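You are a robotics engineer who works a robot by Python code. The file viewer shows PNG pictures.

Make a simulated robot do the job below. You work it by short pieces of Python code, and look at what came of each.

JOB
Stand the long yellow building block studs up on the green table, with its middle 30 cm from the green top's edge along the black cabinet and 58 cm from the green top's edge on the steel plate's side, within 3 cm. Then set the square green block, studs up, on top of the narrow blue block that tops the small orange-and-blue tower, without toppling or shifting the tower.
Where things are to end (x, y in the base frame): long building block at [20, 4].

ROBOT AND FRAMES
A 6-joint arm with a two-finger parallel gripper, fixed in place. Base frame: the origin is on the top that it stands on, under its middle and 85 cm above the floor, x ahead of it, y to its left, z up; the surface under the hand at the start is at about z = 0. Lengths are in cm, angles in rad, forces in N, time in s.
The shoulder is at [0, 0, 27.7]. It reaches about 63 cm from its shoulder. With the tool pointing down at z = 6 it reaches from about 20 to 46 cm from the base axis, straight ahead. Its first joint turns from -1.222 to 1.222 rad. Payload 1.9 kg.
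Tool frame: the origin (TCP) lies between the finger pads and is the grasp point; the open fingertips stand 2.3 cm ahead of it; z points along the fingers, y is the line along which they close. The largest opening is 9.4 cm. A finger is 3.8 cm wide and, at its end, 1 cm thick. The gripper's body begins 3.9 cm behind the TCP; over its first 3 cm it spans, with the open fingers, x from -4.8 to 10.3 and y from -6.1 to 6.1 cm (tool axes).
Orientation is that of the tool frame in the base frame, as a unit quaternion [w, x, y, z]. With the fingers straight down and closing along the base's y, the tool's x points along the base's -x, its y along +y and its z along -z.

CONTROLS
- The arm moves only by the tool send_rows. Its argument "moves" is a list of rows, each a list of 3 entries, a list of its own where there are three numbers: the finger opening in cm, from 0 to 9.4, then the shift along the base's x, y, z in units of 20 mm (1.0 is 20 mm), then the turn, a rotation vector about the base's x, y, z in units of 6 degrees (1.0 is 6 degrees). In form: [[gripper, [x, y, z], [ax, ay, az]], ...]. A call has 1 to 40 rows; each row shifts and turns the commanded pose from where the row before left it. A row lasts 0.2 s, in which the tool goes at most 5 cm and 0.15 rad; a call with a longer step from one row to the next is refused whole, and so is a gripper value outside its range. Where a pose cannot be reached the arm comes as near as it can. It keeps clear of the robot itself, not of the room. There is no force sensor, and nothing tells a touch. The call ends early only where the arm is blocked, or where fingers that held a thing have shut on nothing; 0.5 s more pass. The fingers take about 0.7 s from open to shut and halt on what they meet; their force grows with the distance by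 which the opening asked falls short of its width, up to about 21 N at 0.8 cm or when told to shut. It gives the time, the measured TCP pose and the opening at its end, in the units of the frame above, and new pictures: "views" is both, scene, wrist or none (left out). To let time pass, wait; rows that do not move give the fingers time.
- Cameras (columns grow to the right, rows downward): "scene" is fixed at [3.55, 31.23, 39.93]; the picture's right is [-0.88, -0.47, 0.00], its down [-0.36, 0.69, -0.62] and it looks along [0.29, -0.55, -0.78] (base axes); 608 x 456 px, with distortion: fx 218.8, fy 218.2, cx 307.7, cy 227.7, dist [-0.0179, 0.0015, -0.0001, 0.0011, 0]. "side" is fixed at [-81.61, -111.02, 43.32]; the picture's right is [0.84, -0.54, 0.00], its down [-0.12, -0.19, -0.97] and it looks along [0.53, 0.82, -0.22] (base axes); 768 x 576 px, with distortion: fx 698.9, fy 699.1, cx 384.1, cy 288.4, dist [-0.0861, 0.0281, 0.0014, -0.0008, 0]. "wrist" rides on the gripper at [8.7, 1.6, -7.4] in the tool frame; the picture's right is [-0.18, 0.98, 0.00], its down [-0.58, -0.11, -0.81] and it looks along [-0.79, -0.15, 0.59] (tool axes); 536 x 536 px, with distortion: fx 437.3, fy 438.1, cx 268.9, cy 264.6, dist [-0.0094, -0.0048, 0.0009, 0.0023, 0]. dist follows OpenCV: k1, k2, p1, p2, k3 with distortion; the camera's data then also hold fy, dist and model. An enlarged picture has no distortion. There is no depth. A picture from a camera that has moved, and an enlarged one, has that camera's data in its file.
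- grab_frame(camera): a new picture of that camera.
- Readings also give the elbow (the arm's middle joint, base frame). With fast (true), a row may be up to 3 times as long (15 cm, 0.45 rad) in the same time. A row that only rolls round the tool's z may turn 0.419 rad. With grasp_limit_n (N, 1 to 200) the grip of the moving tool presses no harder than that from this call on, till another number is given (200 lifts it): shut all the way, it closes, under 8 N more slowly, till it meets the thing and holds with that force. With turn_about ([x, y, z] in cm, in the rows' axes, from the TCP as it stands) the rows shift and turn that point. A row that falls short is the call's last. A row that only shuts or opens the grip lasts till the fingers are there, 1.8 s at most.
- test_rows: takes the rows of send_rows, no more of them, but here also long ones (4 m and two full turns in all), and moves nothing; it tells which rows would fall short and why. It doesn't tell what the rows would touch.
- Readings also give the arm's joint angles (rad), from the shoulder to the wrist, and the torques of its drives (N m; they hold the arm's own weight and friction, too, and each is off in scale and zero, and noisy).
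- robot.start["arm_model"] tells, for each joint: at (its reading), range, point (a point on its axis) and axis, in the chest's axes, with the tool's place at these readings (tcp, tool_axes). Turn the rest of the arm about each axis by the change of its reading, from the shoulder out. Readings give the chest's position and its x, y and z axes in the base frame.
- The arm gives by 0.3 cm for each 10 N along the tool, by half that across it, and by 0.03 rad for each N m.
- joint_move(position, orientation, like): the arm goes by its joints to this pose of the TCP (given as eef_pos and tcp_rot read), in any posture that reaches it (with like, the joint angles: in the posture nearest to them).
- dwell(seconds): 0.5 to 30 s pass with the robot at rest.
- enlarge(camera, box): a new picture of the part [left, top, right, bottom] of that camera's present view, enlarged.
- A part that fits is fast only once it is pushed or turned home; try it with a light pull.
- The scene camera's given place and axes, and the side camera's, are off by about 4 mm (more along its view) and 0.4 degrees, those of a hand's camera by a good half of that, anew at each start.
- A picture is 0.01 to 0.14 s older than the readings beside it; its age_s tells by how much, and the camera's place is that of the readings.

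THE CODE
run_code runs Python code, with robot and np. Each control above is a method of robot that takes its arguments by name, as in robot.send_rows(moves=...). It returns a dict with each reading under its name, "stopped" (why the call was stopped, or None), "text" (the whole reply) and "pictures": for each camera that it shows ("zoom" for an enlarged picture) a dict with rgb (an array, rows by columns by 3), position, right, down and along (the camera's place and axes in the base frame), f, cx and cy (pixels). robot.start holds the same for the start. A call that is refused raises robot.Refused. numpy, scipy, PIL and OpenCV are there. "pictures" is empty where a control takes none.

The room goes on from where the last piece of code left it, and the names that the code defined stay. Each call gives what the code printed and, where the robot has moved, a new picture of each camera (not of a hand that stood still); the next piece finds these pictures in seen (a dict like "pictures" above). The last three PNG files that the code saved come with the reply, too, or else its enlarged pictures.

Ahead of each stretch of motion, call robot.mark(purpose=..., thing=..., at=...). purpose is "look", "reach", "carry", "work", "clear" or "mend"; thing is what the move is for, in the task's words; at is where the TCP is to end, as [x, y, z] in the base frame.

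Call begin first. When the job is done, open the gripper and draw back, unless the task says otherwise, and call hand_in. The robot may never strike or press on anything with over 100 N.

Request:
begin()

```text
The code runs in /workdir/runs/start0.
time: 0.0
eef_pos: [30.91, -11.43, 34.06]
tcp_rot: [0.001, 0.001, 1.0, 0.0]
grip_width: 9.41
joint angles: [0.36, 0.414, 0.0, 1.251, -0.552, 1.777, -0.911]
joint torques: [0.27, -6.56, 0.08, -2.79, 0.01, 0.01, 0.03]
elbow: [11.88, -4.47, 50.26]
chest position: [-0.09, 0.01, 27.61]
chest axes: [[1.0, 0.0004, 0.0], [-0.0004, 1.0, 0.0], [0.0, 0.0, 1.0]]
at 0 s; pictures: scene, wrist, side
```

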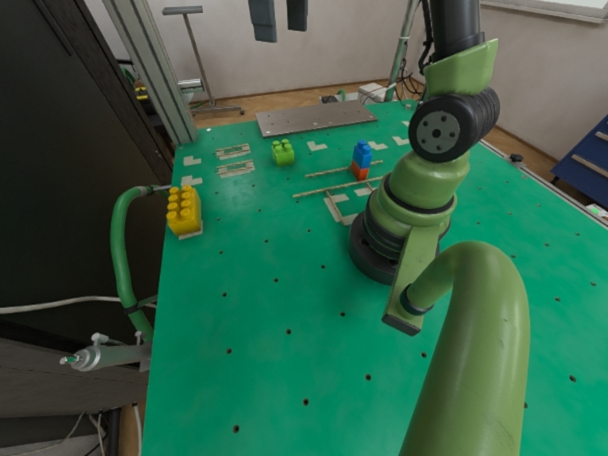

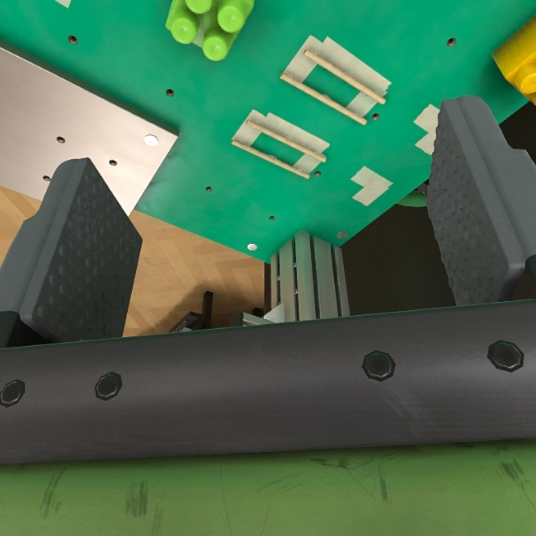

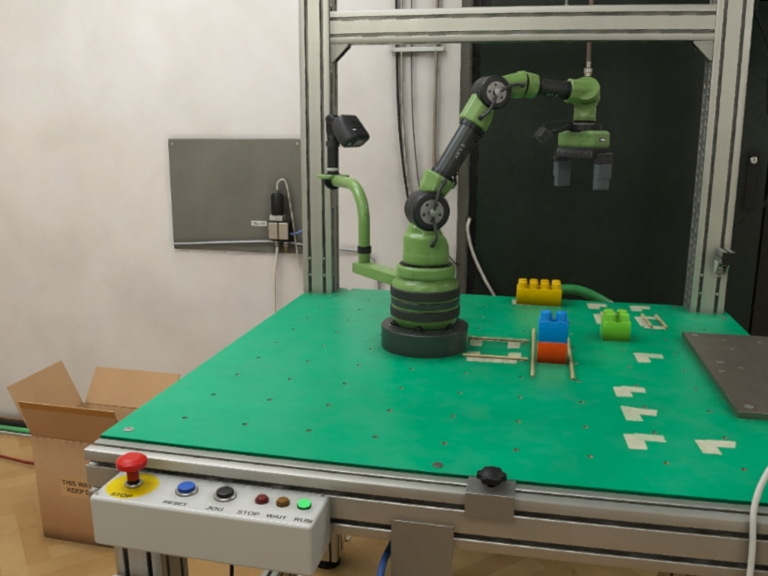

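```python
import json
from PIL import Image
print(robot.start.keys())
print(robot.start['arm_model'])
for k,v in robot.start['pictures'].items():
    print(k,{a:b for a,b in v.items() if a!='rgb'})
Z={}
def zoom(name,cam,box):
    r=robot.enlarge(camera=cam,box=box)
    p=r['pictures']['zoom']; Z[name]=p
    Image.fromarray(p['rgb']).save(name+'.png')
    print(name,p['rgb'].shape,{a:b for a,b in p.items() if a!='rgb'})
    return p
zoom('sy','scene',[145,170,225,250])
zoom('sg','scene',[255,125,315,185])
zoom('st','scene',[325,128,395,198])
```

```text
dict_keys(['stopped', 'text', 'time', 'eef_pos', 'tcp_rot', 'grip_width', 'joint angles', 'joint torques', 'elbow', 'chest position', 'chest axes', 'pictures', 'arm_model'])
{'at': [0.35971, 0.41434, 0.0, 1.25227, -0.55083, 1.77744, -0.91036], 'range': [[-1.18682, 1.18682], [-1.46608, 2.05949], [0.0, 0.0], [0.03491, 2.56563], [-2.86234, 2.86234], [-2.86234, 2.86234], [-3.00197, 3.00197]], 'point': [[0.0, 0.0, -10.7], [0.0, 0.0, 0.0], [2.91, -1.1, 7.08], [11.79, -4.43, 22.6], [18.04, -6.79, 24.41], [30.87, -11.61, 23.09], [30.87, -11.6, 17.09]], 'axis': [[0.0, 0.0, -1.0], [0.352, 0.936, 0.0], [0.0, 0.0, 0.0], [0.352, 0.936, 0.0], [0.9317, -0.3504, -0.0956], [0.6852, 0.5306, -0.499], [0.0011, 0.0008, -1.0]], 'slides': [False, False, False, False, False, False, False], 'tcp': [30.88, -11.59, 6.39], 'tool_axes': [[-1.0, 0.0014, -0.0011], [0.0014, 1.0, 0.0008], [0.0011, 0.0008, -1.0]]}
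scene {'position': array([ 3.55, 31.23, 39.93]), 'right': array([-0.8843, -0.4669,  0.    ]), 'down': array([-0.3645,  0.6904, -0.6249]), 'along': array([ 0.2917, -0.5526, -0.7807]), 'f': 218.8, 'cx': 307.7, 'cy': 227.7, 'fy': 218.2, 'dist': array([-0.0179,  0.0015, -0.0001,  0.0011,  0.    ]), 'model': 'radial', 'age_s': 0.028}
wrist {'position': array([ 22.31, -10.04,  41.49]), 'right': array([0.185 , 0.9827, 0.0021]), 'down': array([ 0.5806, -0.111 ,  0.8066]), 'along': array([ 0.7929, -0.1481, -0.5911]), 'f': 437.3, 'cx': 268.9, 'cy': 264.6, 'fy': 438.1, 'dist': array([-0.0094, -0.0048,  0.0009,  0.0023,  0.    ]), 'model': 'radial', 'age_s': 0.024}
side {'position': array([ -81.61, -111.02,   43.32]), 'right': array([ 0.8392, -0.5438,  0.    ]), 'down': array([-0.1221, -0.1884, -0.9745]), 'along': array([ 0.5299,  0.8178, -0.2245]), 'f': 698.9, 'cx': 384.1, 'cy': 288.4, 'fy': 699.1, 'dist': array([-0.0861,  0.0281,  0.0014, -0.0008,  0.    ]), 'model': 'radial', 'age_s': 0.018}
sy (454, 608, 3) {'position': array([ 3.55, 31.23, 39.93]), 'right': array([-0.8843, -0.4669,  0.    ]), 'down': array([-0.3645,  0.6904, -0.6249]), 'along': array([ 0.2917, -0.5526, -0.7807]), 'f': 1224.6, 'cx': 997.7, 'cy': 327.8, 'age_s': 0.028}
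sg (454, 608, 3) {'position': array([ 3.55, 31.23, 39.93]), 'right': array([-0.8843, -0.4669,  0.    ]), 'down': array([-0.3645,  0.6904, -0.6249]), 'along': array([ 0.2917, -0.5526, -0.7807]), 'f': 1639.2, 'cx': 475.4, 'cy': 775.5, 'age_s': 0.028}
st (454, 608, 3) {'position': array([ 3.55, 31.23, 39.93]), 'right': array([-0.8843, -0.4669,  0.    ]), 'down': array([-0.3645,  0.6904, -0.6249]), 'along': array([ 0.2917, -0.5526, -0.7807]), 'f': 1406.2, 'cx': -33.5, 'cy': 645.9, 'age_s': 0.028}
at 0 s; pictures: sy.png, sg.png, st.png
```

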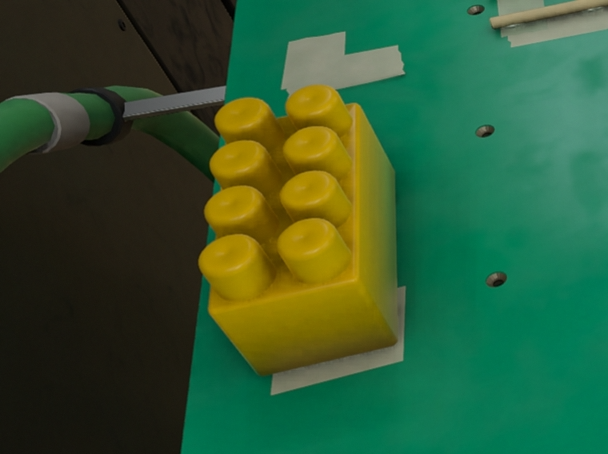

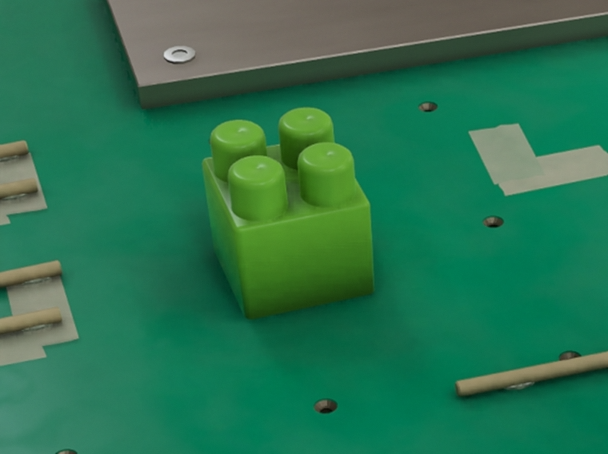

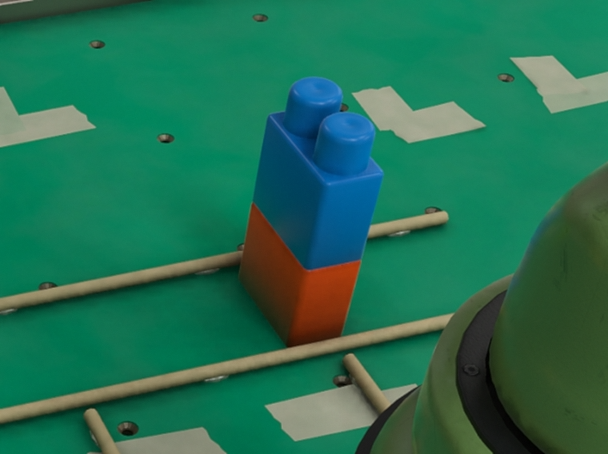

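```python
zoom('dy','side',[495,260,587,329])
zoom('dg','side',[576,295,656,355])
zoom('dt','side',[505,300,605,375])
```

```text
dy (576, 768, 3) {'position': array([ -81.61, -111.02,   43.32]), 'right': array([ 0.8392, -0.5438,  0.    ]), 'down': array([-0.1221, -0.1884, -0.9745]), 'along': array([ 0.5299,  0.8178, -0.2245]), 'f': 5747.8, 'cx': -914.2, 'cy': 237.8, 'age_s': 0.018}
dg (576, 768, 3) {'position': array([ -81.61, -111.02,   43.32]), 'right': array([ 0.8392, -0.5438,  0.    ]), 'down': array([-0.1221, -0.1884, -0.9745]), 'along': array([ 0.5299,  0.8178, -0.2245]), 'f': 6502.5, 'cx': -1798.3, 'cy': -55.8, 'age_s': 0.018}
dt (576, 768, 3) {'position': array([ -81.61, -111.02,   43.32]), 'right': array([ 0.8392, -0.5438,  0.    ]), 'down': array([-0.1221, -0.1884, -0.9745]), 'along': array([ 0.5299,  0.8178, -0.2245]), 'f': 5263.7, 'cx': -913.1, 'cy': -84.5, 'age_s': 0.018}
at 0 s; pictures: dy.png, dg.png, dt.png
```

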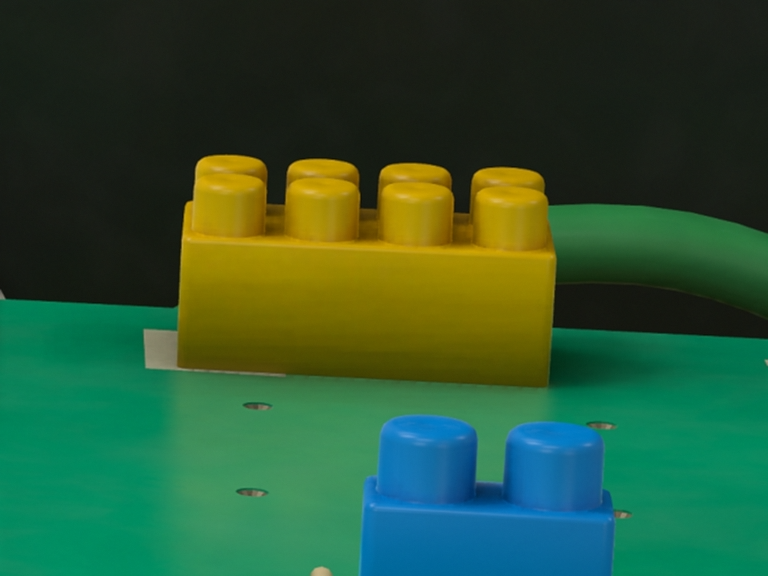

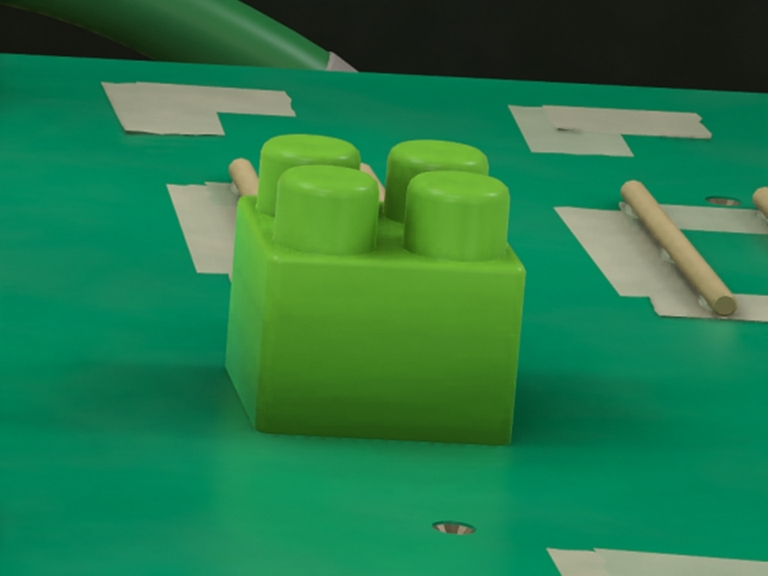

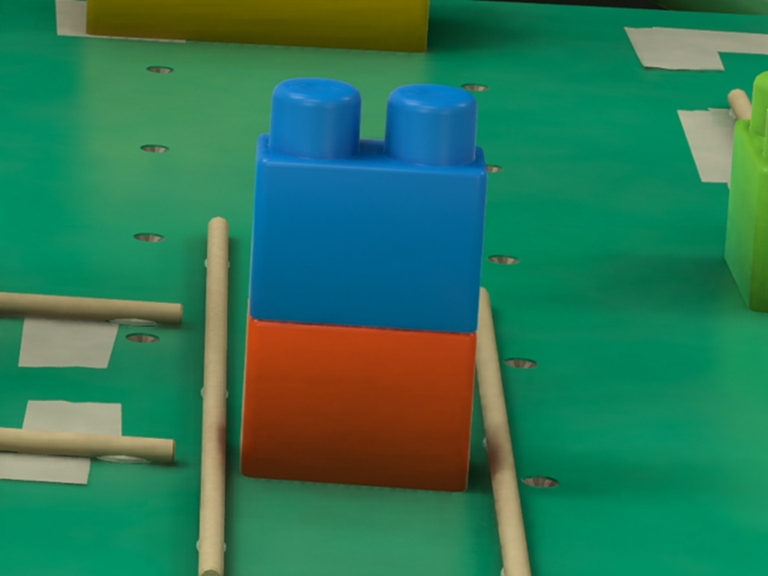

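```python
zoom('wg','wrist',[145,0,285,140])
zoom('so','scene',[130,80,430,305])
zoom('do','side',[440,250,768,496])
```

```text
wg (536, 536, 3) {'position': array([ 22.31, -10.04,  41.49]), 'right': array([0.185 , 0.9827, 0.0021]), 'down': array([ 0.5806, -0.111 ,  0.8066]), 'along': array([ 0.7929, -0.1481, -0.5911]), 'f': 1652.7, 'cx': 474.5, 'cy': 1006.6, 'age_s': 0.024}
so (454, 608, 3) {'position': array([ 3.55, 31.23, 39.93]), 'right': array([-0.8843, -0.4669,  0.    ]), 'down': array([-0.3645,  0.6904, -0.6249]), 'along': array([ 0.2917, -0.5526, -0.7807]), 'f': 432.3, 'cx': 361.3, 'cy': 298.6, 'age_s': 0.028}
do (576, 768, 3) {'position': array([ -81.61, -111.02,   43.32]), 'right': array([ 0.8392, -0.5438,  0.    ]), 'down': array([-0.1221, -0.1884, -0.9745]), 'along': array([ 0.5299,  0.8178, -0.2245]), 'f': 1576.6, 'cx': -126.3, 'cy': 91.5, 'age_s': 0.018}
at 0 s; pictures: wg.png, so.png, do.png
```

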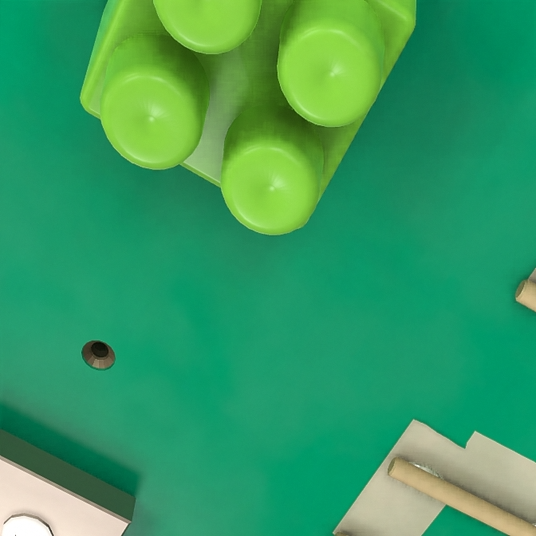

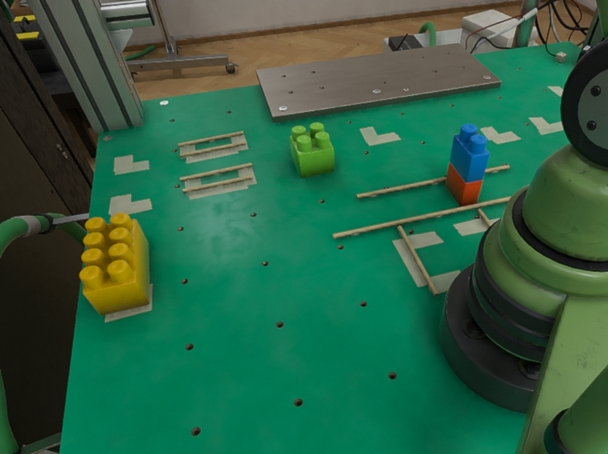

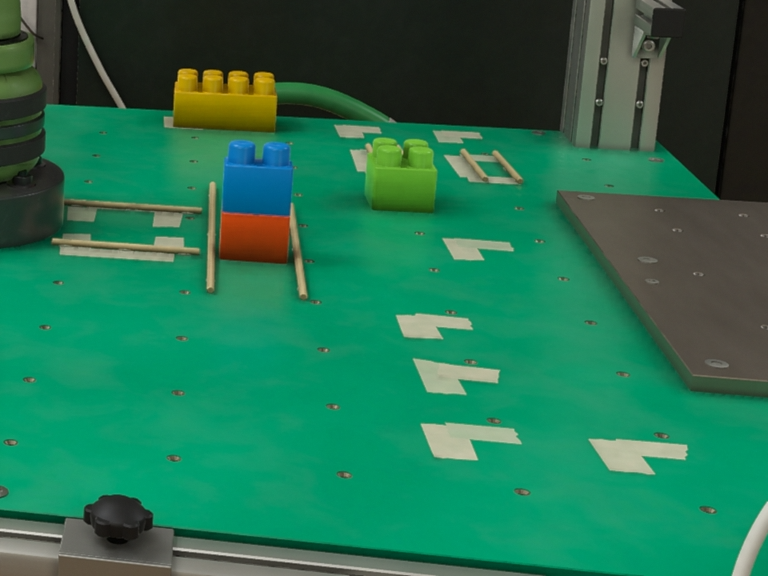

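```python
import cv2
from scipy.spatial.transform import Rotation as Rot
from scipy.optimize import least_squares
P0=robot.start['pictures']
def ray(p,u,v):
    if 'dist' in p and p.get('dist') is not None:
        K=np.array([[p['f'],0,p['cx']],[0,p.get('fy',p['f']),p['cy']],[0,0,1]])
        x,y=cv2.undistortPoints(np.array([[[u,v]]],float),K,np.array(p['dist']))[0,0]
    else:
        x,y=(u-p['cx'])/p['f'],(v-p['cy'])/p['f']
    d=x*np.array(p['right'])+y*np.array(p['down'])+np.array(p['along'])
    return np.array(p['position'],float),d/np.linalg.norm(d)
def onz(p,u,v,z=0):
    o,d=ray(p,u,v); return o+d*(z-o[2])/d[2]
def proj(p,X):
    X=np.atleast_2d(X)-p['position']
    c=np.stack([X@p['right'],X@p['down'],X@p['along']],1)
    if 'dist' in p and p.get('dist') is not None:
        K=np.array([[p['f'],0,p['cx']],[0,p.get('fy',p['f']),p['cy']],[0,0,1]])
        return cv2.projectPoints(c,np.zeros(3),np.zeros(3),K,np.array(p['dist']))[0][:,0]
    return np.stack([p['f']*c[:,0]/c[:,2]+p['cx'],p['f']*c[:,1]/c[:,2]+p['cy']],1)
def tri(*obs):
    A=np.zeros((3,3));b=np.zeros(3);rs=[]
    for p,u,v in obs:
        o,d=ray(p,u,v);M=np.eye(3)-np.outer(d,d);A+=M;b+=M@o;rs.append((o,M))
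    X=np.linalg.solve(A,b)
    return X.round(2),[round(np.linalg.norm(M@(X-o)),2) for o,M in rs]
np.set_printoptions(precision=2,suppress=True)
print('yellow bottom scene',onz(Z['sy'],260,376),onz(Z['sy'],398,343),onz(Z['sy'],396,175))
print('yellow bottom side',onz(Z['dy'],177,368),onz(Z['dy'],548,387))
print('green bottom scene',onz(Z['sg'],248,319),onz(Z['sg'],375,293),onz(Z['sg'],214,247))
print('green bottom side',onz(Z['dg'],257,431),onz(Z['dg'],511,445),onz(Z['dg'],225,367))
print('tower bottom scene',onz(Z['st'],288,348),onz(Z['st'],240,277),onz(Z['st'],341,337))
print('tower bottom side',onz(Z['dt'],241,476),onz(Z['dt'],467,491))
print('blue studs',tri((Z['st'],316,91),(Z['dt'],432,93)),tri((Z['st'],347,127),(Z['dt'],316,88)))
print('green studs',tri((Z['sg'],238,133),(Z['dg'],437,149),(Z['wg'],271,187)),tri((Z['sg'],306,119),(Z['dg'],457,183),(Z['wg'],151,119)),tri((Z['sg'],257,168),(Z['dg'],310,145),(Z['wg'],332,73)),tri((Z['sg'],326,155),(Z['dg'],328,177)))
print('yellow studs',tri((Z['sy'],306,238),(Z['dy'],229,182)),tri((Z['sy'],311,101),(Z['dy'],511,194)),tri((Z['sy'],228,254),(Z['dy'],231,162)),tri((Z['sy'],240,114),(Z['dy'],508,174)))
print('edge cabinet',[onz(P0['scene'],*q) for q in [(175,148),(160,270),(143,440)]])
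print('edge plate',[onz(Z['so'],*q) for q in [(145,99),(255,86),(570,42)]])
```

```text
yellow bottom scene [43.72 19.12  0.  ] [40.02 15.26  0.  ] [47.4   7.97  0.  ]
yellow bottom side [38.99 13.77  0.  ] [46.76  5.97  0.  ]
green bottom scene [ 37.5  -13.53   0.  ] [ 33.87 -17.43   0.  ] [ 41.48 -17.08   0.  ]
green bottom side [ 32.86 -19.01   0.  ] [ 36.76 -22.78   0.  ] [ 36.23 -15.26   0.  ]
tower bottom scene [ 13.82 -18.39   0.  ] [ 17.49 -22.15   0.  ] [ 12.01 -20.19   0.  ]
tower bottom side [ 10.88 -21.48   0.  ] [ 14.78 -25.36   0.  ]
blue studs (array([ 15.86, -22.48,   9.44]), [np.float64(0.01), np.float64(0.01)]) (array([ 13.88, -20.48,   9.43]), [np.float64(0.04), np.float64(0.04)])
green studs (array([ 39.97, -17.79,   5.22]), [np.float64(0.07), np.float64(0.04), np.float64(0.08)]) (array([ 38.08, -19.89,   5.21]), [np.float64(0.09), np.float64(0.08), np.float64(0.1)]) (array([ 37.88, -15.9 ,   5.24]), [np.float64(0.06), np.float64(0.04), np.float64(0.04)]) (array([ 36.05, -17.91,   5.22]), [np.float64(0.05), np.float64(0.05)])
yellow studs (array([42.21, 15.18,  5.18]), [np.float64(0.01), np.float64(0.01)]) (array([48.3 ,  9.32,  5.14]), [np.float64(0.01), np.float64(0.01)]) (array([44.19, 17.17,  5.21]), [np.float64(0.01), np.float64(0.01)]) (array([50.29, 11.33,  5.16]), [np.float64(0.01), np.float64(0.01)])
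edge cabinet [array([73.84, -6.58,  0.  ]), array([39.98, 26.87,  0.  ]), array([20.96, 45.42, -0.  ])]
edge plate [array([ 76.77, -20.51,   0.  ]), array([ 61.62, -34.34,   0.  ]), array([ 11.46, -84.51,   0.  ])]
at 0 s; pictures: none, as the robot has not moved
```

```python
zoom('sc','scene',[0,150,260,456])
zoom('dh','side',[520,90,660,195])
zoom('dh2','side',[490,255,650,335])
am=robot.start['arm_model']
AT=np.array(am['at']);PT=np.array(am['point']);AX=np.array(am['axis']);RG=np.array(am['range'])
CH=np.array(robot.start['chest position']);CA=np.array(robot.start['chest axes'])
def fk(q,full=False):
    R=np.eye(3);t=np.zeros(3);pts=[]
    for i in range(7):
        pts.append(R@PT[i]+t)
        if np.linalg.norm(AX[i])<.5: continue
        Ri=Rot.from_rotvec(AX[i]/np.linalg.norm(AX[i])*(q[i]-AT[i])).as_matrix()
        ti=PT[i]-Ri@PT[i]
        t=R@ti+t;R=R@Ri
    p=CH+CA.T@(R@np.array(am['tcp'])+t);Rt=CA.T@R@np.array(am['tool_axes']).T
    if full: return p,Rt,[CH+CA.T@x for x in pts]
    return p,Rt
idx=[0,1,3,4,5,6]
def ik(p,R,q0):
    def f(x):
        q=np.zeros(7);q[idx]=x;a,b=fk(q)
        return np.r_[a-p,20*Rot.from_matrix(b@R.T).as_rotvec()]
    s=least_squares(f,np.clip(np.array(q0)[idx],RG[idx,0]+1e-4,RG[idx,1]-1e-4),bounds=(RG[idx,0],RG[idx,1]))
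    q=np.zeros(7);q[idx]=s.x
    return q,np.linalg.norm(s.fun)
RD=np.diag([-1.,1,-1])
def ori(yaw,lean=0,roll=0):
    # lean>0: wrist moves toward tool +x (camera side)
    return Rot.from_euler('z',yaw,degrees=True).as_matrix()@Rot.from_euler('x',roll,degrees=True).as_matrix()@Rot.from_euler('y',-lean,degrees=True).as_matrix()@RD
YC=np.array([46.25,13.25,0]);ya=-43.85;u=np.array([np.cos(np.radians(ya)),np.sin(np.radians(ya)),0])
for off in [0,1,2,3]:
  for lean in [0,10,15,20,25,30]:
    p=YC-off*u+[0,0,3.0]
    q,e=ik(p,ori(ya,lean),AT);print(off,lean,q,round(e,2))
```

```text
sc (454, 608, 3) {'position': array([ 3.55, 31.23, 39.93]), 'right': array([-0.88, -0.47,  0.  ]), 'down': array([-0.36,  0.69, -0.62]), 'along': array([ 0.29, -0.55, -0.78]), 'f': 309.7, 'cx': 462.0, 'cy': 114.2, 'age_s': 0.028}
dh (576, 768, 3) {'position': array([ -81.61, -111.02,   43.32]), 'right': array([ 0.84, -0.54,  0.  ]), 'down': array([-0.12, -0.19, -0.97]), 'along': array([ 0.53,  0.82, -0.22]), 'f': 3693.4, 'cx': -722.3, 'cy': 1072.2, 'age_s': 0.018}
dh2 (576, 768, 3) {'position': array([ -81.61, -111.02,   43.32]), 'right': array([ 0.84, -0.54,  0.  ]), 'down': array([-0.12, -0.19, -0.97]), 'along': array([ 0.53,  0.82, -0.22]), 'f': 3286.1, 'cx': -499.1, 'cy': 257.3, 'age_s': 0.018}
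0 0 [-0.28  1.64  0.    0.21 -0.42  1.45  0.63] 2.0
0 10 [-0.33  1.65  0.    0.21 -0.56  1.38  0.76] 0.98
0 15 [-0.36  1.66  0.    0.21 -0.64  1.36  0.83] 0.54
0 20 [-0.39  1.67  0.    0.21 -0.73  1.33  0.91] 0.15
0 25 [-0.41  1.6   0.    0.41 -0.8   1.19  1.08] 0.0
0 30 [-0.44  1.57  0.    0.52 -0.91  1.11  1.24] 0.0
1 0 [-0.3   1.64  0.    0.21 -0.42  1.46  0.64] 1.62
1 10 [-0.35  1.65  0.    0.21 -0.57  1.4   0.77] 0.63
1 15 [-0.38  1.66  0.    0.21 -0.65  1.37  0.85] 0.21
1 20 [-0.41  1.59  0.    0.4  -0.71  1.23  1.01] 0.0
1 25 [-0.43  1.55  0.    0.53 -0.81  1.12  1.17] 0.0
1 30 [-0.46  1.53  0.    0.61 -0.92  1.08  1.31] 0.0
2 0 [-0.31  1.65  0.    0.21 -0.43  1.47  0.65] 1.25
2 10 [-0.37  1.65  0.    0.21 -0.57  1.42  0.79] 0.3
2 15 [-0.4   1.6   0.    0.36 -0.63  1.29  0.92] 0.0
2 20 [-0.43  1.53  0.    0.53 -0.71  1.15  1.08] 0.0
2 25 [-0.46  1.51  0.    0.62 -0.81  1.08  1.23] 0.0
2 30 [-0.48  1.5   0.    0.67 -0.93  1.05  1.36] 0.0
3 0 [-0.33  1.65  0.    0.21 -0.43  1.49  0.67] 0.9
3 10 [-0.39  1.63  0.    0.27 -0.57  1.39  0.82] 0.0
3 15 [-0.42  1.53  0.    0.51 -0.61  1.19  1.  ] 0.0
3 20 [-0.45  1.5   0.    0.62 -0.71  1.1   1.14] 0.0
3 25 [-0.48  1.48  0.    0.68 -0.82  1.05  1.28] 0.0
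3 30 [-0.5   1.48  0.    0.73 -0.94  1.03  1.41] 0.0
at 0 s; pictures: sc.png, dh.png, dh2.png
```

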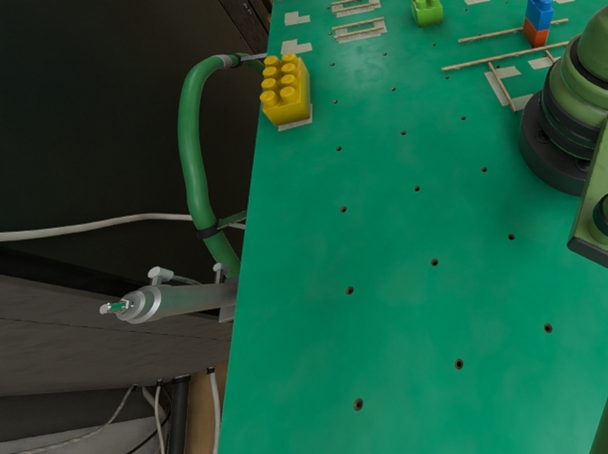

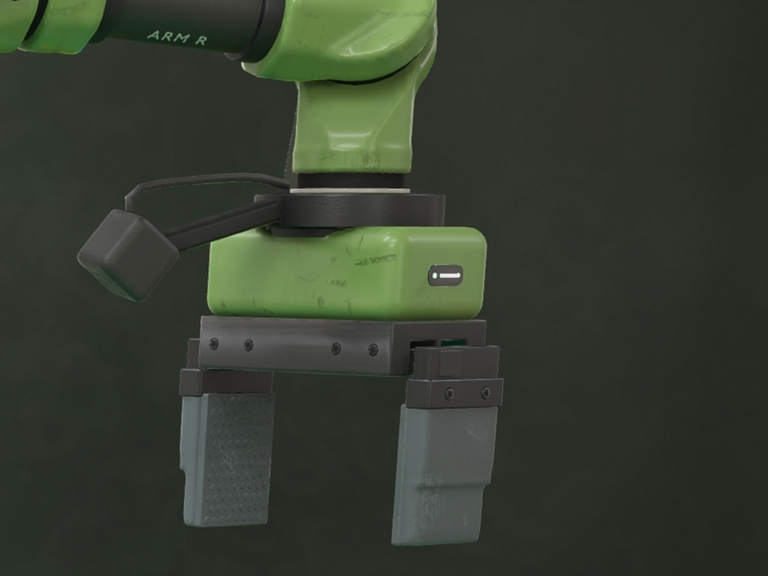

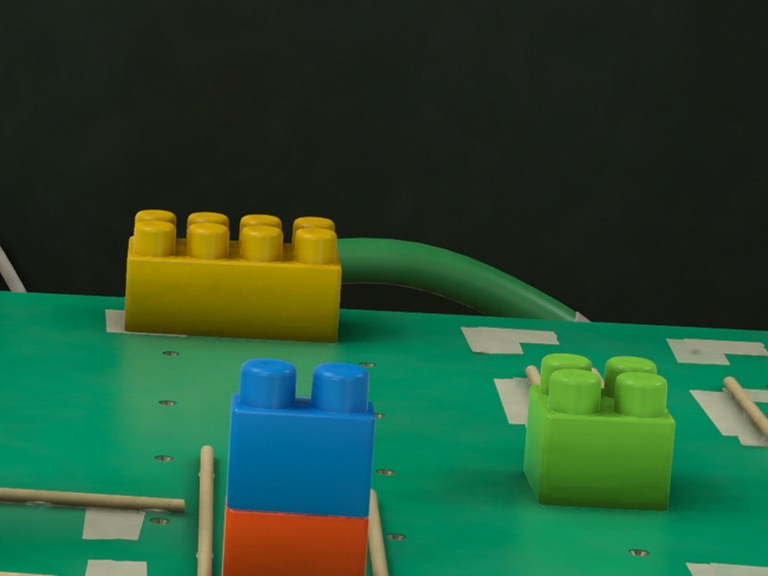

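```python
n=np.array([.701,.713,0])
print('wall',onz(Z['sc'],190,400,-85)@n,'hose',tri((Z['sy'],50,110),(Z['dh2'],585,330)))
o,d=ray(Z['sc'],186,140)
for uu,vv in [(340,260),(380,260),(420,267)]:
    X,e=tri((Z['sc'],187,130),(Z['dh2'],uu,vv));print(X,e,X@n)
def q2R(q): return Rot.from_quat([q[1],q[2],q[3],q[0]]).as_matrix()
S={'p':np.array(robot.start['eef_pos'],float),'R':q2R(robot.start['tcp_rot']),'g':9.4,'q':np.array(robot.start['joint angles'])}
tips=np.array([[sx*1.9,sy*4.7,2.3] for sx in(-1,1) for sy in(-1,1)])
print(proj(Z['dh'],S['p']+tips@S['R'].T))
from scipy.interpolate import CubicSpline,PchipInterpolator
from scipy.spatial.transform import Slerp
def plan(pts,R1,g=None,vmax=3.5,wmax=0.13,nmin=2,rot=(0,1),p0=None,R0=None):
    """smooth path through pts, turn done over the given share of the way"""
    p0=S['p'] if p0 is None else p0;R0=S['R'] if R0 is None else R0
    W=np.vstack([p0]+[np.array(x,float) for x in pts])
    L=np.r_[0,np.cumsum(np.maximum(np.linalg.norm(np.diff(W,axis=0),axis=1),1e-4))]
    sp=PchipInterpolator(L/L[-1],W)
    rv=Rot.from_matrix(R1@R0.T).as_rotvec()
    g=S['g'] if g is None else g
    for N in range(nmin,41):
        t=np.linspace(0,1,N+1);s=0.35*t+0.65*(3*t**2-2*t**3)
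        Pp=sp(s);a=np.clip((s-rot[0])/(rot[1]-rot[0]),0,1)
        dP=np.diff(Pp,axis=0);dA=np.diff(a)[:,None]*rv
        if np.linalg.norm(dP,axis=1).max()<=vmax and np.linalg.norm(dA,axis=1).max()<=wmax: break
    return [[float(g),(dP[i]/2).tolist(),(np.degrees(dA[i])/6).tolist()] for i in range(N)]
LOG=[]
def send(rows,**kw):
    r=robot.send_rows(moves=rows,**kw)
    for g,dp,da in rows:
        S['p']=S['p']+2*np.array(dp);S['R']=Rot.from_rotvec(np.radians(6*np.array(da))).as_matrix()@S['R'];S['g']=g
    S['q']=np.array(r['joint angles']);S['mp']=np.array(r['eef_pos']);S['mR']=q2R(r['tcp_rot']);LOG.append(r)
    print(r['text']);print('cmd',S['p'],'rot err deg',np.degrees(Rot.from_matrix(S['mR']@S['R'].T).as_rotvec()))
    return r
RY=ori(ya,20);GY=YC-2*u+[0,0,3.3]
PRE=GY-RY[:,2]*8
rows=plan([[38.5,8,22],PRE],RY)
print(len(rows),PRE)
print(robot.test_rows(moves=rows+plan([GY],RY,p0=PRE,R0=RY))['text'])
for yaw in [-43.85,-60,-75,-90,-110,-133.85]:
    uu=np.array([np.cos(np.radians(yaw)),np.sin(np.radians(yaw)),0])
    for z in (3.3,8,14):
        q,e=ik(np.array([20,4,z])-2*uu,ori(yaw,20),AT);print(yaw,z,q,round(e,2))
```

```text
wall 104.43815424881527 hose (array([72.24, 10.48, -3.99]), [np.float64(0.23), np.float64(0.23)])
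[64.34 24.5  -3.45] [np.float64(2.79), np.float64(2.79)] 62.57084
[66.53 24.02 -4.22] [np.float64(3.58), np.float64(3.58)] 63.76379
[68.95 23.55 -5.34] [np.float64(4.22), np.float64(4.22)] 65.1251
[[442.68 532.3 ]
 [255.58 516.18]
 [374.56 537.  ]
 [188.47 520.42]]
15 [42.83 16.53 10.82]
every row is in reach
-43.85 3.3 [-0.57  1.05  0.    2.53  0.8  -0.71  0.97] 0.0
-43.85 8 [-0.57  0.74  0.    2.49 -1.86  0.4   3.  ] 2.38
-43.85 14 [-0.57  0.46  0.    2.57 -1.5   0.4   2.62] 0.85
-60 3.3 [-0.58  1.02  0.    2.43  1.04 -0.52  0.9 ] 0.0
-60 8 [-0.57  0.76  0.    2.43 -1.57  0.4   3.  ] 1.47
-60 14 [-0.58  0.48  0.    2.51 -1.25  0.45  2.63] 0.0
-75 3.3 [-0.55  0.99  0.    2.23 -1.33  0.39  3.  ] 2.05
-75 8 [-0.56  0.78  0.    2.37 -1.33  0.4   3.  ] 0.61
-75 14 [-0.56  0.51  0.    2.42 -0.96  0.53  2.52] 0.0
-90 3.3 [-0.52  1.    0.    2.19 -1.11  0.39  3.  ] 1.18
-90 8 [-0.53  0.8   0.    2.31 -1.08  0.42  2.95] 0.0
-90 14 [-0.53  0.54  0.    2.32 -0.77  0.63  2.5 ] 0.0
-110 3.3 [-0.46  1.01  0.    2.13 -0.83  0.41  3.  ] 0.24
-110 8 [-0.46  0.82  0.    2.2  -0.71  0.52  2.81] 0.0
-110 14 [-0.46  0.58  0.    2.21 -0.6   0.75  2.54] 0.0
-133.85 3.3 [-0.36  1.02  0.    2.05 -0.49  0.48  2.94] 0.0
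-133.85 8 [-0.36  0.84  0.    2.1  -0.45  0.62  2.81] 0.0
-133.85 14 [-0.36  0.61  0.    2.12 -0.45  0.86  2.66] 0.0
at 0 s; pictures: scene, wrist, side
```

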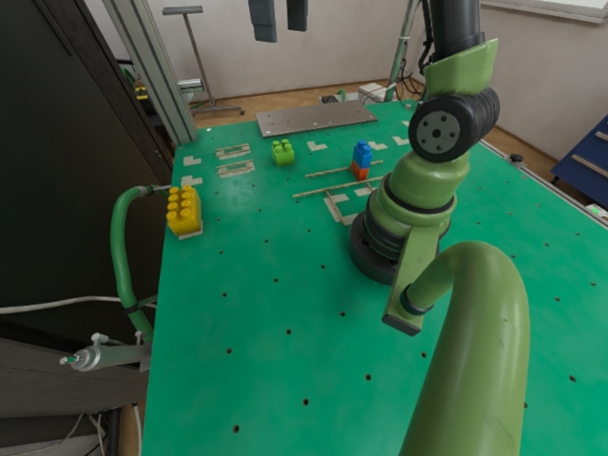

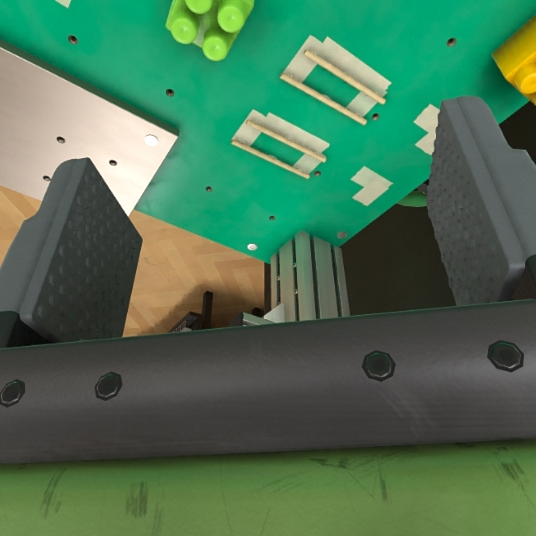

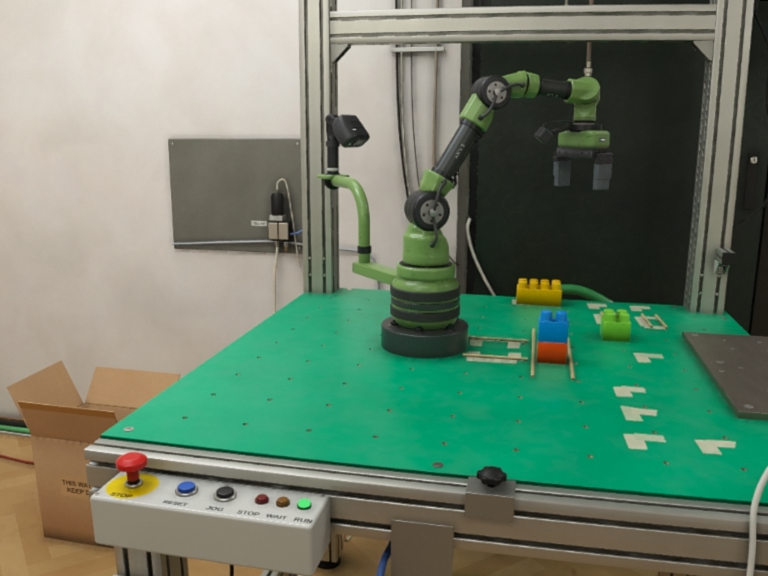

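```python
def simq(rows,p,R,q):
    out=[]
    for g,dp,da in rows:
        p=p+2*np.array(dp);R=Rot.from_rotvec(np.radians(6*np.array(da))).as_matrix()@R
        q,e=ik(p,R,q);out.append(np.r_[q,e])
    return np.array(out)
def coarse(rows,k):
    out=[]
    for i in range(0,len(rows),k):
        ch=rows[i:i+k];R=np.eye(3)
        for r in ch: R=Rot.from_rotvec(np.radians(6*np.array(r[2]))).as_matrix()@R
        out.append([ch[-1][0],np.sum([r[1] for r in ch],0).tolist(),(np.degrees(Rot.from_matrix(R).as_rotvec())/6).tolist()])
    return out
def dirv(a): return np.array([np.cos(np.radians(a)),np.sin(np.radians(a)),0])
for off,lean in [(2,16),(2,18),(2.5,15),(2,20)]:
  RY=ori(ya,lean);GY=YC-off*u+[0,0,3.3];PRE=GY-RY[:,2]*8
  r1=plan([[38.5,8,22],PRE],RY);r2=plan([GY],RY,p0=PRE,R0=RY)
  for yaw in [-110,-133.85,-145]:
    RP=ori(yaw,lean);GP=np.array([20,4,3.3])-off*dirv(yaw)
    r3=plan([GY+[-.3,0,4],[33,9,12],GP+[0.3,0,4],GP],RP,p0=GY,R0=RY,rot=(.08,.85))
    Q=simq(r1+r2+r3,S['p'],S['R'],S['q'])
    print(off,lean,yaw,len(r3),'grasp',Q[len(r1+r2)-1],'end',Q[-1],'maxerr',Q[:,-1].max().round(2),'maxdq',np.abs(np.diff(Q[:,:7],axis=0)).max(0))
    print('   ',robot.test_rows(moves=coarse(r1,3)+r2+r3)['text'])
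```

```text
2 16 -110 16 grasp [-0.4   1.56  0.    0.43 -0.64  1.24  0.96  0.  ] end [-0.42  0.99  0.    2.16 -0.82  0.32  3.    0.53] maxerr 0.53 maxdq [0.08 0.13 0.   0.26 0.08 0.11 0.22]
    would fall short: row 23, 24 (row 23: joint 6 at its end (1 is at the shoulder); short by 0.6 cm and 0.0 rad; another posture of the arm reaches the last pose)
2 16 -133.85 21 grasp [-0.4   1.56  0.    0.43 -0.64  1.24  0.96  0.  ] end [-0.34  1.    0.    2.1  -0.5   0.36  3.    0.  ] maxerr 0.0 maxdq [0.08 0.13 0.   0.19 0.03 0.09 0.19]
    every row is in reach
2 16 -145 24 grasp [-0.4   1.56  0.    0.43 -0.64  1.24  0.96  0.  ] end [-0.3   1.    0.    2.08 -0.36  0.39  2.99  0.  ] maxerr 0.0 maxdq [0.08 0.13 0.   0.17 0.04 0.09 0.19]
    every row is in reach
2 18 -110 16 grasp [-0.42  1.54  0.    0.5  -0.67  1.19  1.03  0.  ] end [-0.44  1.    0.    2.14 -0.83  0.37  3.    0.39] maxerr 0.39 maxdq [0.08 0.13 0.   0.25 0.06 0.11 0.21]
    would fall short: row 24 (row 24: joint 6 at its end (1 is at the shoulder); short by 1.2 cm and 0.0 rad; another posture of the arm reaches the last pose)
2 18 -133.85 21 grasp [-0.42  1.54  0.    0.5  -0.67  1.19  1.03  0.  ] end [-0.35  1.01  0.    2.08 -0.5   0.42  2.97  0.  ] maxerr 0.0 maxdq [0.08 0.13 0.   0.18 0.04 0.1  0.19]
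    every row is in reach
2 18 -145 24 grasp [-0.42  1.54  0.    0.5  -0.67  1.19  1.03  0.  ] end [-0.3   1.01  0.    2.05 -0.36  0.45  2.96  0.  ] maxerr 0.0 maxdq [0.08 0.13 0.   0.16 0.04 0.1  0.19]
    every row is in reach
2.5 15 -110 16 grasp [-0.41  1.54  0.    0.47 -0.62  1.23  0.97  0.  ] end [-0.43  0.99  0.    2.16 -0.81  0.3   3.    0.45] maxerr 0.45 maxdq [0.08 0.13 0.   0.25 0.08 0.11 0.22]
    would fall short: row 24 (row 24: joint 6 at its end (1 is at the shoulder); short by 1.3 cm and 0.0 rad; another posture of the arm reaches the last pose)
2.5 15 -133.85 21 grasp [-0.41  1.54  0.    0.47 -0.62  1.23  0.97  0.  ] end [-0.34  1.    0.    2.1  -0.48  0.35  2.98  0.  ] maxerr 0.0 maxdq [0.08 0.13 0.   0.19 0.03 0.09 0.19]
    every row is in reach
2.5 15 -145 24 grasp [-0.41  1.54  0.    0.47 -0.62  1.23  0.97  0.  ] end [-0.3   1.    0.    2.07 -0.34  0.38  2.98  0.  ] maxerr 0.0 maxdq [0.08 0.13 0.   0.16 0.04 0.09 0.19]
    every row is in reach
2 20 -110 16 grasp [-0.43  1.52  0.    0.54 -0.71  1.15  1.09  0.  ] end [-0.46  1.01  0.    2.13 -0.83  0.41  3.    0.24] maxerr 0.24 maxdq [0.09 0.13 0.   0.24 0.06 0.1  0.2 ]
    every row is in reach
2 20 -133.85 21 grasp [-0.43  1.52  0.    0.54 -0.71  1.15  1.09  0.  ] end [-0.36  1.02  0.    2.05 -0.49  0.48  2.94  0.  ] maxerr 0.0 maxdq [0.09 0.13 0.   0.18 0.04 0.1  0.2 ]
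    every row is in reach
2 20 -145 24 grasp [-0.43  1.52  0.    0.54 -0.71  1.15  1.09  0.  ] end [-0.31  1.03  0.    2.02 -0.37  0.52  2.94  0.  ] maxerr 0.0 maxdq [0.09 0.13 0.   0.16 0.05 0.1  0.2 ]
    every row is in reach
at 0 s; pictures: scene, wrist, side
```

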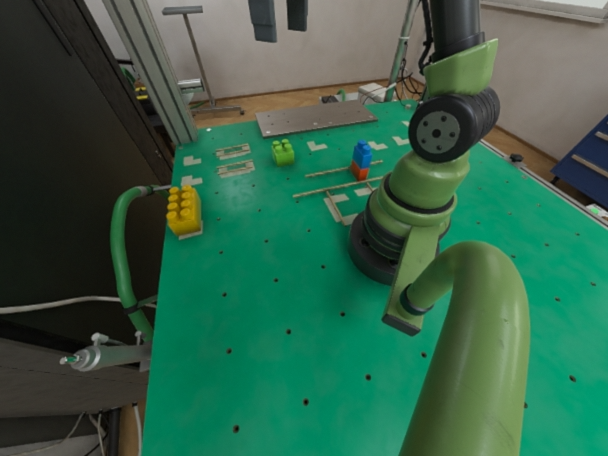

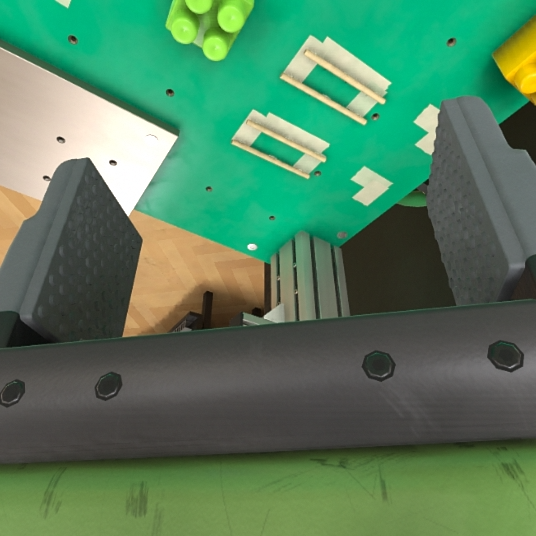

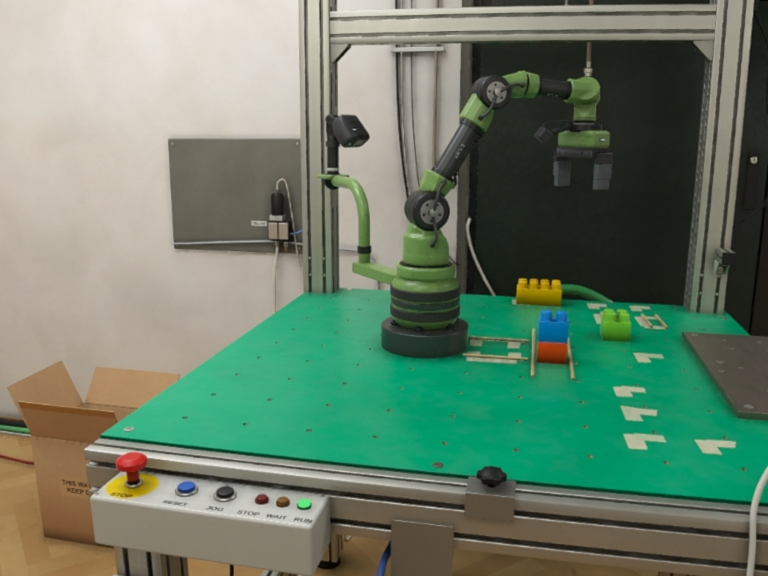

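```python
print('sticks',[onz(Z['so'],*q) for q in [(333,236),(400,228),(436,293),(357,196)]])
RY=ori(ya,20);GY=YC-2*u+[0,0,3.3];PRE=GY-RY[:,2]*8
robot.mark(purpose='reach',thing='long yellow building block',at=GY.tolist())
r=send(plan([[38.5,8,22],PRE],RY))
zoom('sy2','scene',[125,150,245,240])
zoom('dy2','side',[465,215,595,312])
```

```text
sticks [array([26.83, -4.75,  0.  ]), array([ 19.56, -10.38,   0.  ]), array([10.97, -1.96,  0.  ]), array([ 27.99, -13.71,   0.  ])]
time: 3.6
eef_pos: [42.77, 16.34, 10.73]
tcp_rot: [0.16, 0.369, 0.913, -0.066]
grip_width: 9.41
joint angles: [-0.485, 1.211, 0.0, 0.887, -0.712, 1.14, 1.157]
joint torques: [0.59, -9.42, 0.13, -3.04, -0.16, -0.07, -0.01]
elbow: [21.76, 11.55, 34.5]
joints allow a turn about the tool's z of: [1.745, -4.189]
chest position: [-0.09, 0.01, 27.61]
chest axes: [[1.0, 0.0, 0.0], [0.0, 1.0, 0.0], [0.0, 0.0, 1.0]]
cmd [42.83 16.53 10.82] rot err deg [-0.06  0.14 -0.19]
sy2 (454, 608, 3) {'position': array([ 3.57, 31.23, 39.93]), 'right': array([-0.88, -0.47,  0.  ]), 'down': array([-0.36,  0.69, -0.62]), 'along': array([ 0.29, -0.55, -0.78]), 'f': 1081.4, 'cx': 918.7, 'cy': 391.7, 'age_s': 0.034}
dy2 (576, 768, 3) {'position': array([ -81.61, -111.02,   43.32]), 'right': array([ 0.84, -0.54,  0.  ]), 'down': array([-0.12, -0.19, -0.97]), 'along': array([ 0.53,  0.82, -0.22]), 'f': 4069.2, 'cx': -471.9, 'cy': 435.0, 'age_s': 0.025}
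at 4 s; pictures: scene, wrist, side, sy2.png, dy2.png
```

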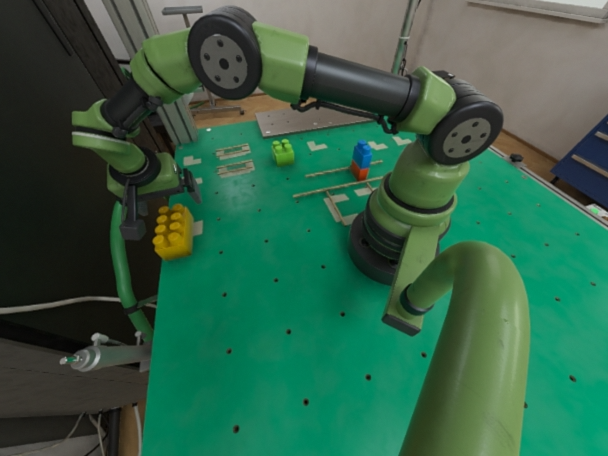

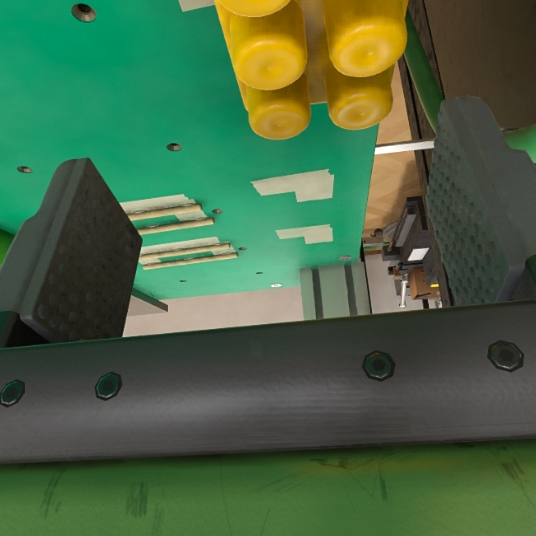

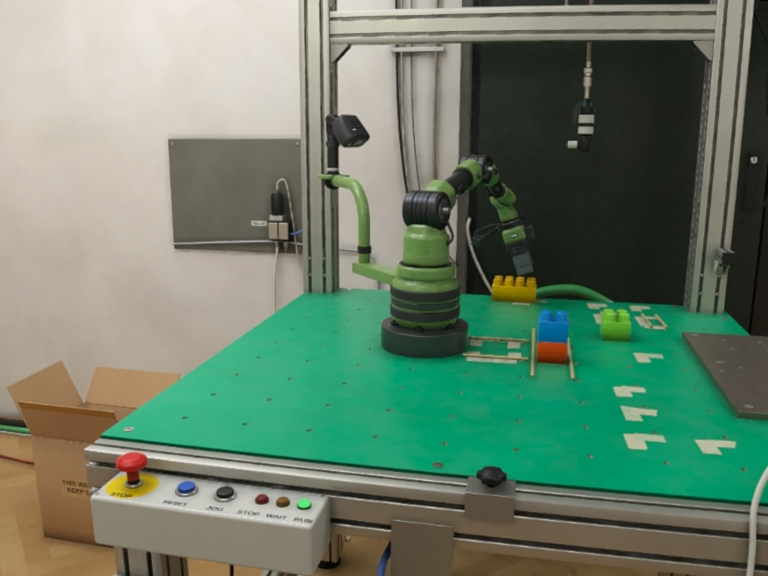

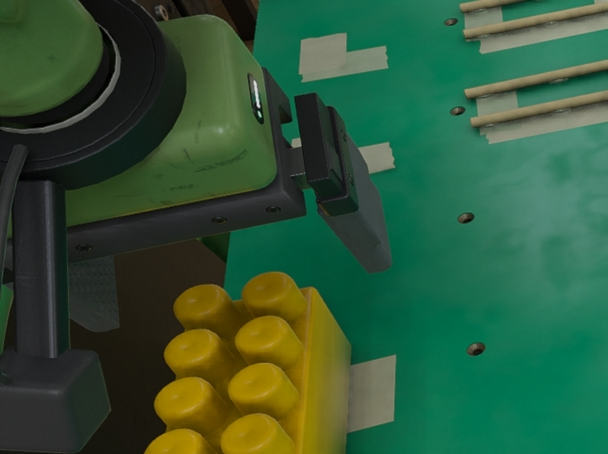

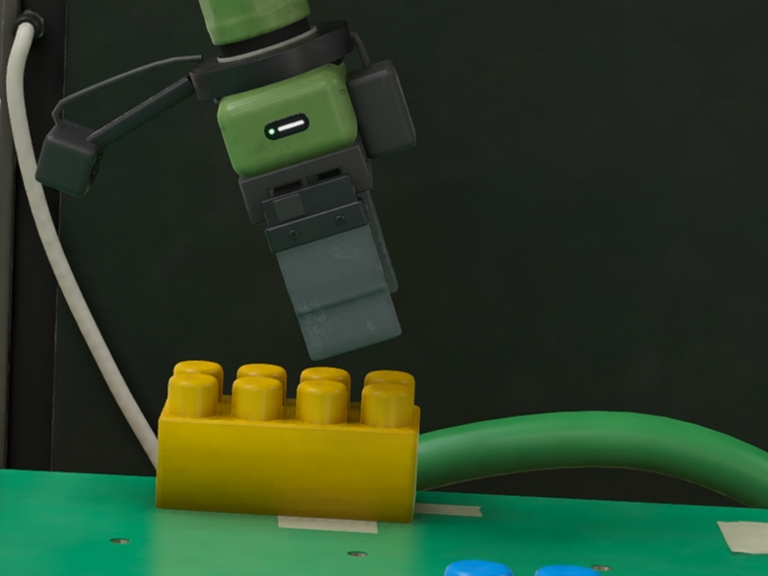

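```python
W1=seen['wrist'];SC1=seen['scene'];SD1=seen['side']
zoom('sy3','scene',[130,190,215,275])
zoom('dy3','side',[470,255,562,324])
zoom('wy3','wrist',[205,0,425,220])
```

```text
sy3 (454, 608, 3) {'position': array([ 3.57, 31.23, 39.93]), 'right': array([-0.88, -0.47,  0.  ]), 'down': array([-0.36,  0.69, -0.62]), 'along': array([ 0.29, -0.55, -0.78]), 'f': 1150.4, 'cx': 1023.0, 'cy': 201.3, 'age_s': 0.034}
dy3 (576, 768, 3) {'position': array([ -81.61, -111.02,   43.32]), 'right': array([ 0.84, -0.54,  0.  ]), 'down': array([-0.12, -0.19, -0.97]), 'along': array([ 0.53,  0.82, -0.22]), 'f': 5773.5, 'cx': -710.9, 'cy': 279.3, 'age_s': 0.025}
wy3 (536, 536, 3) {'position': array([36.16, 25.03, 14.73]), 'right': array([0.81, 0.59, 0.06]), 'down': array([ 0.12, -0.27,  0.96]), 'along': array([ 0.58, -0.76, -0.29]), 'f': 1058.5, 'cx': 156.8, 'cy': 643.7, 'age_s': 0.031}
at 4 s; pictures: sy3.png, dy3.png, wy3.png
```

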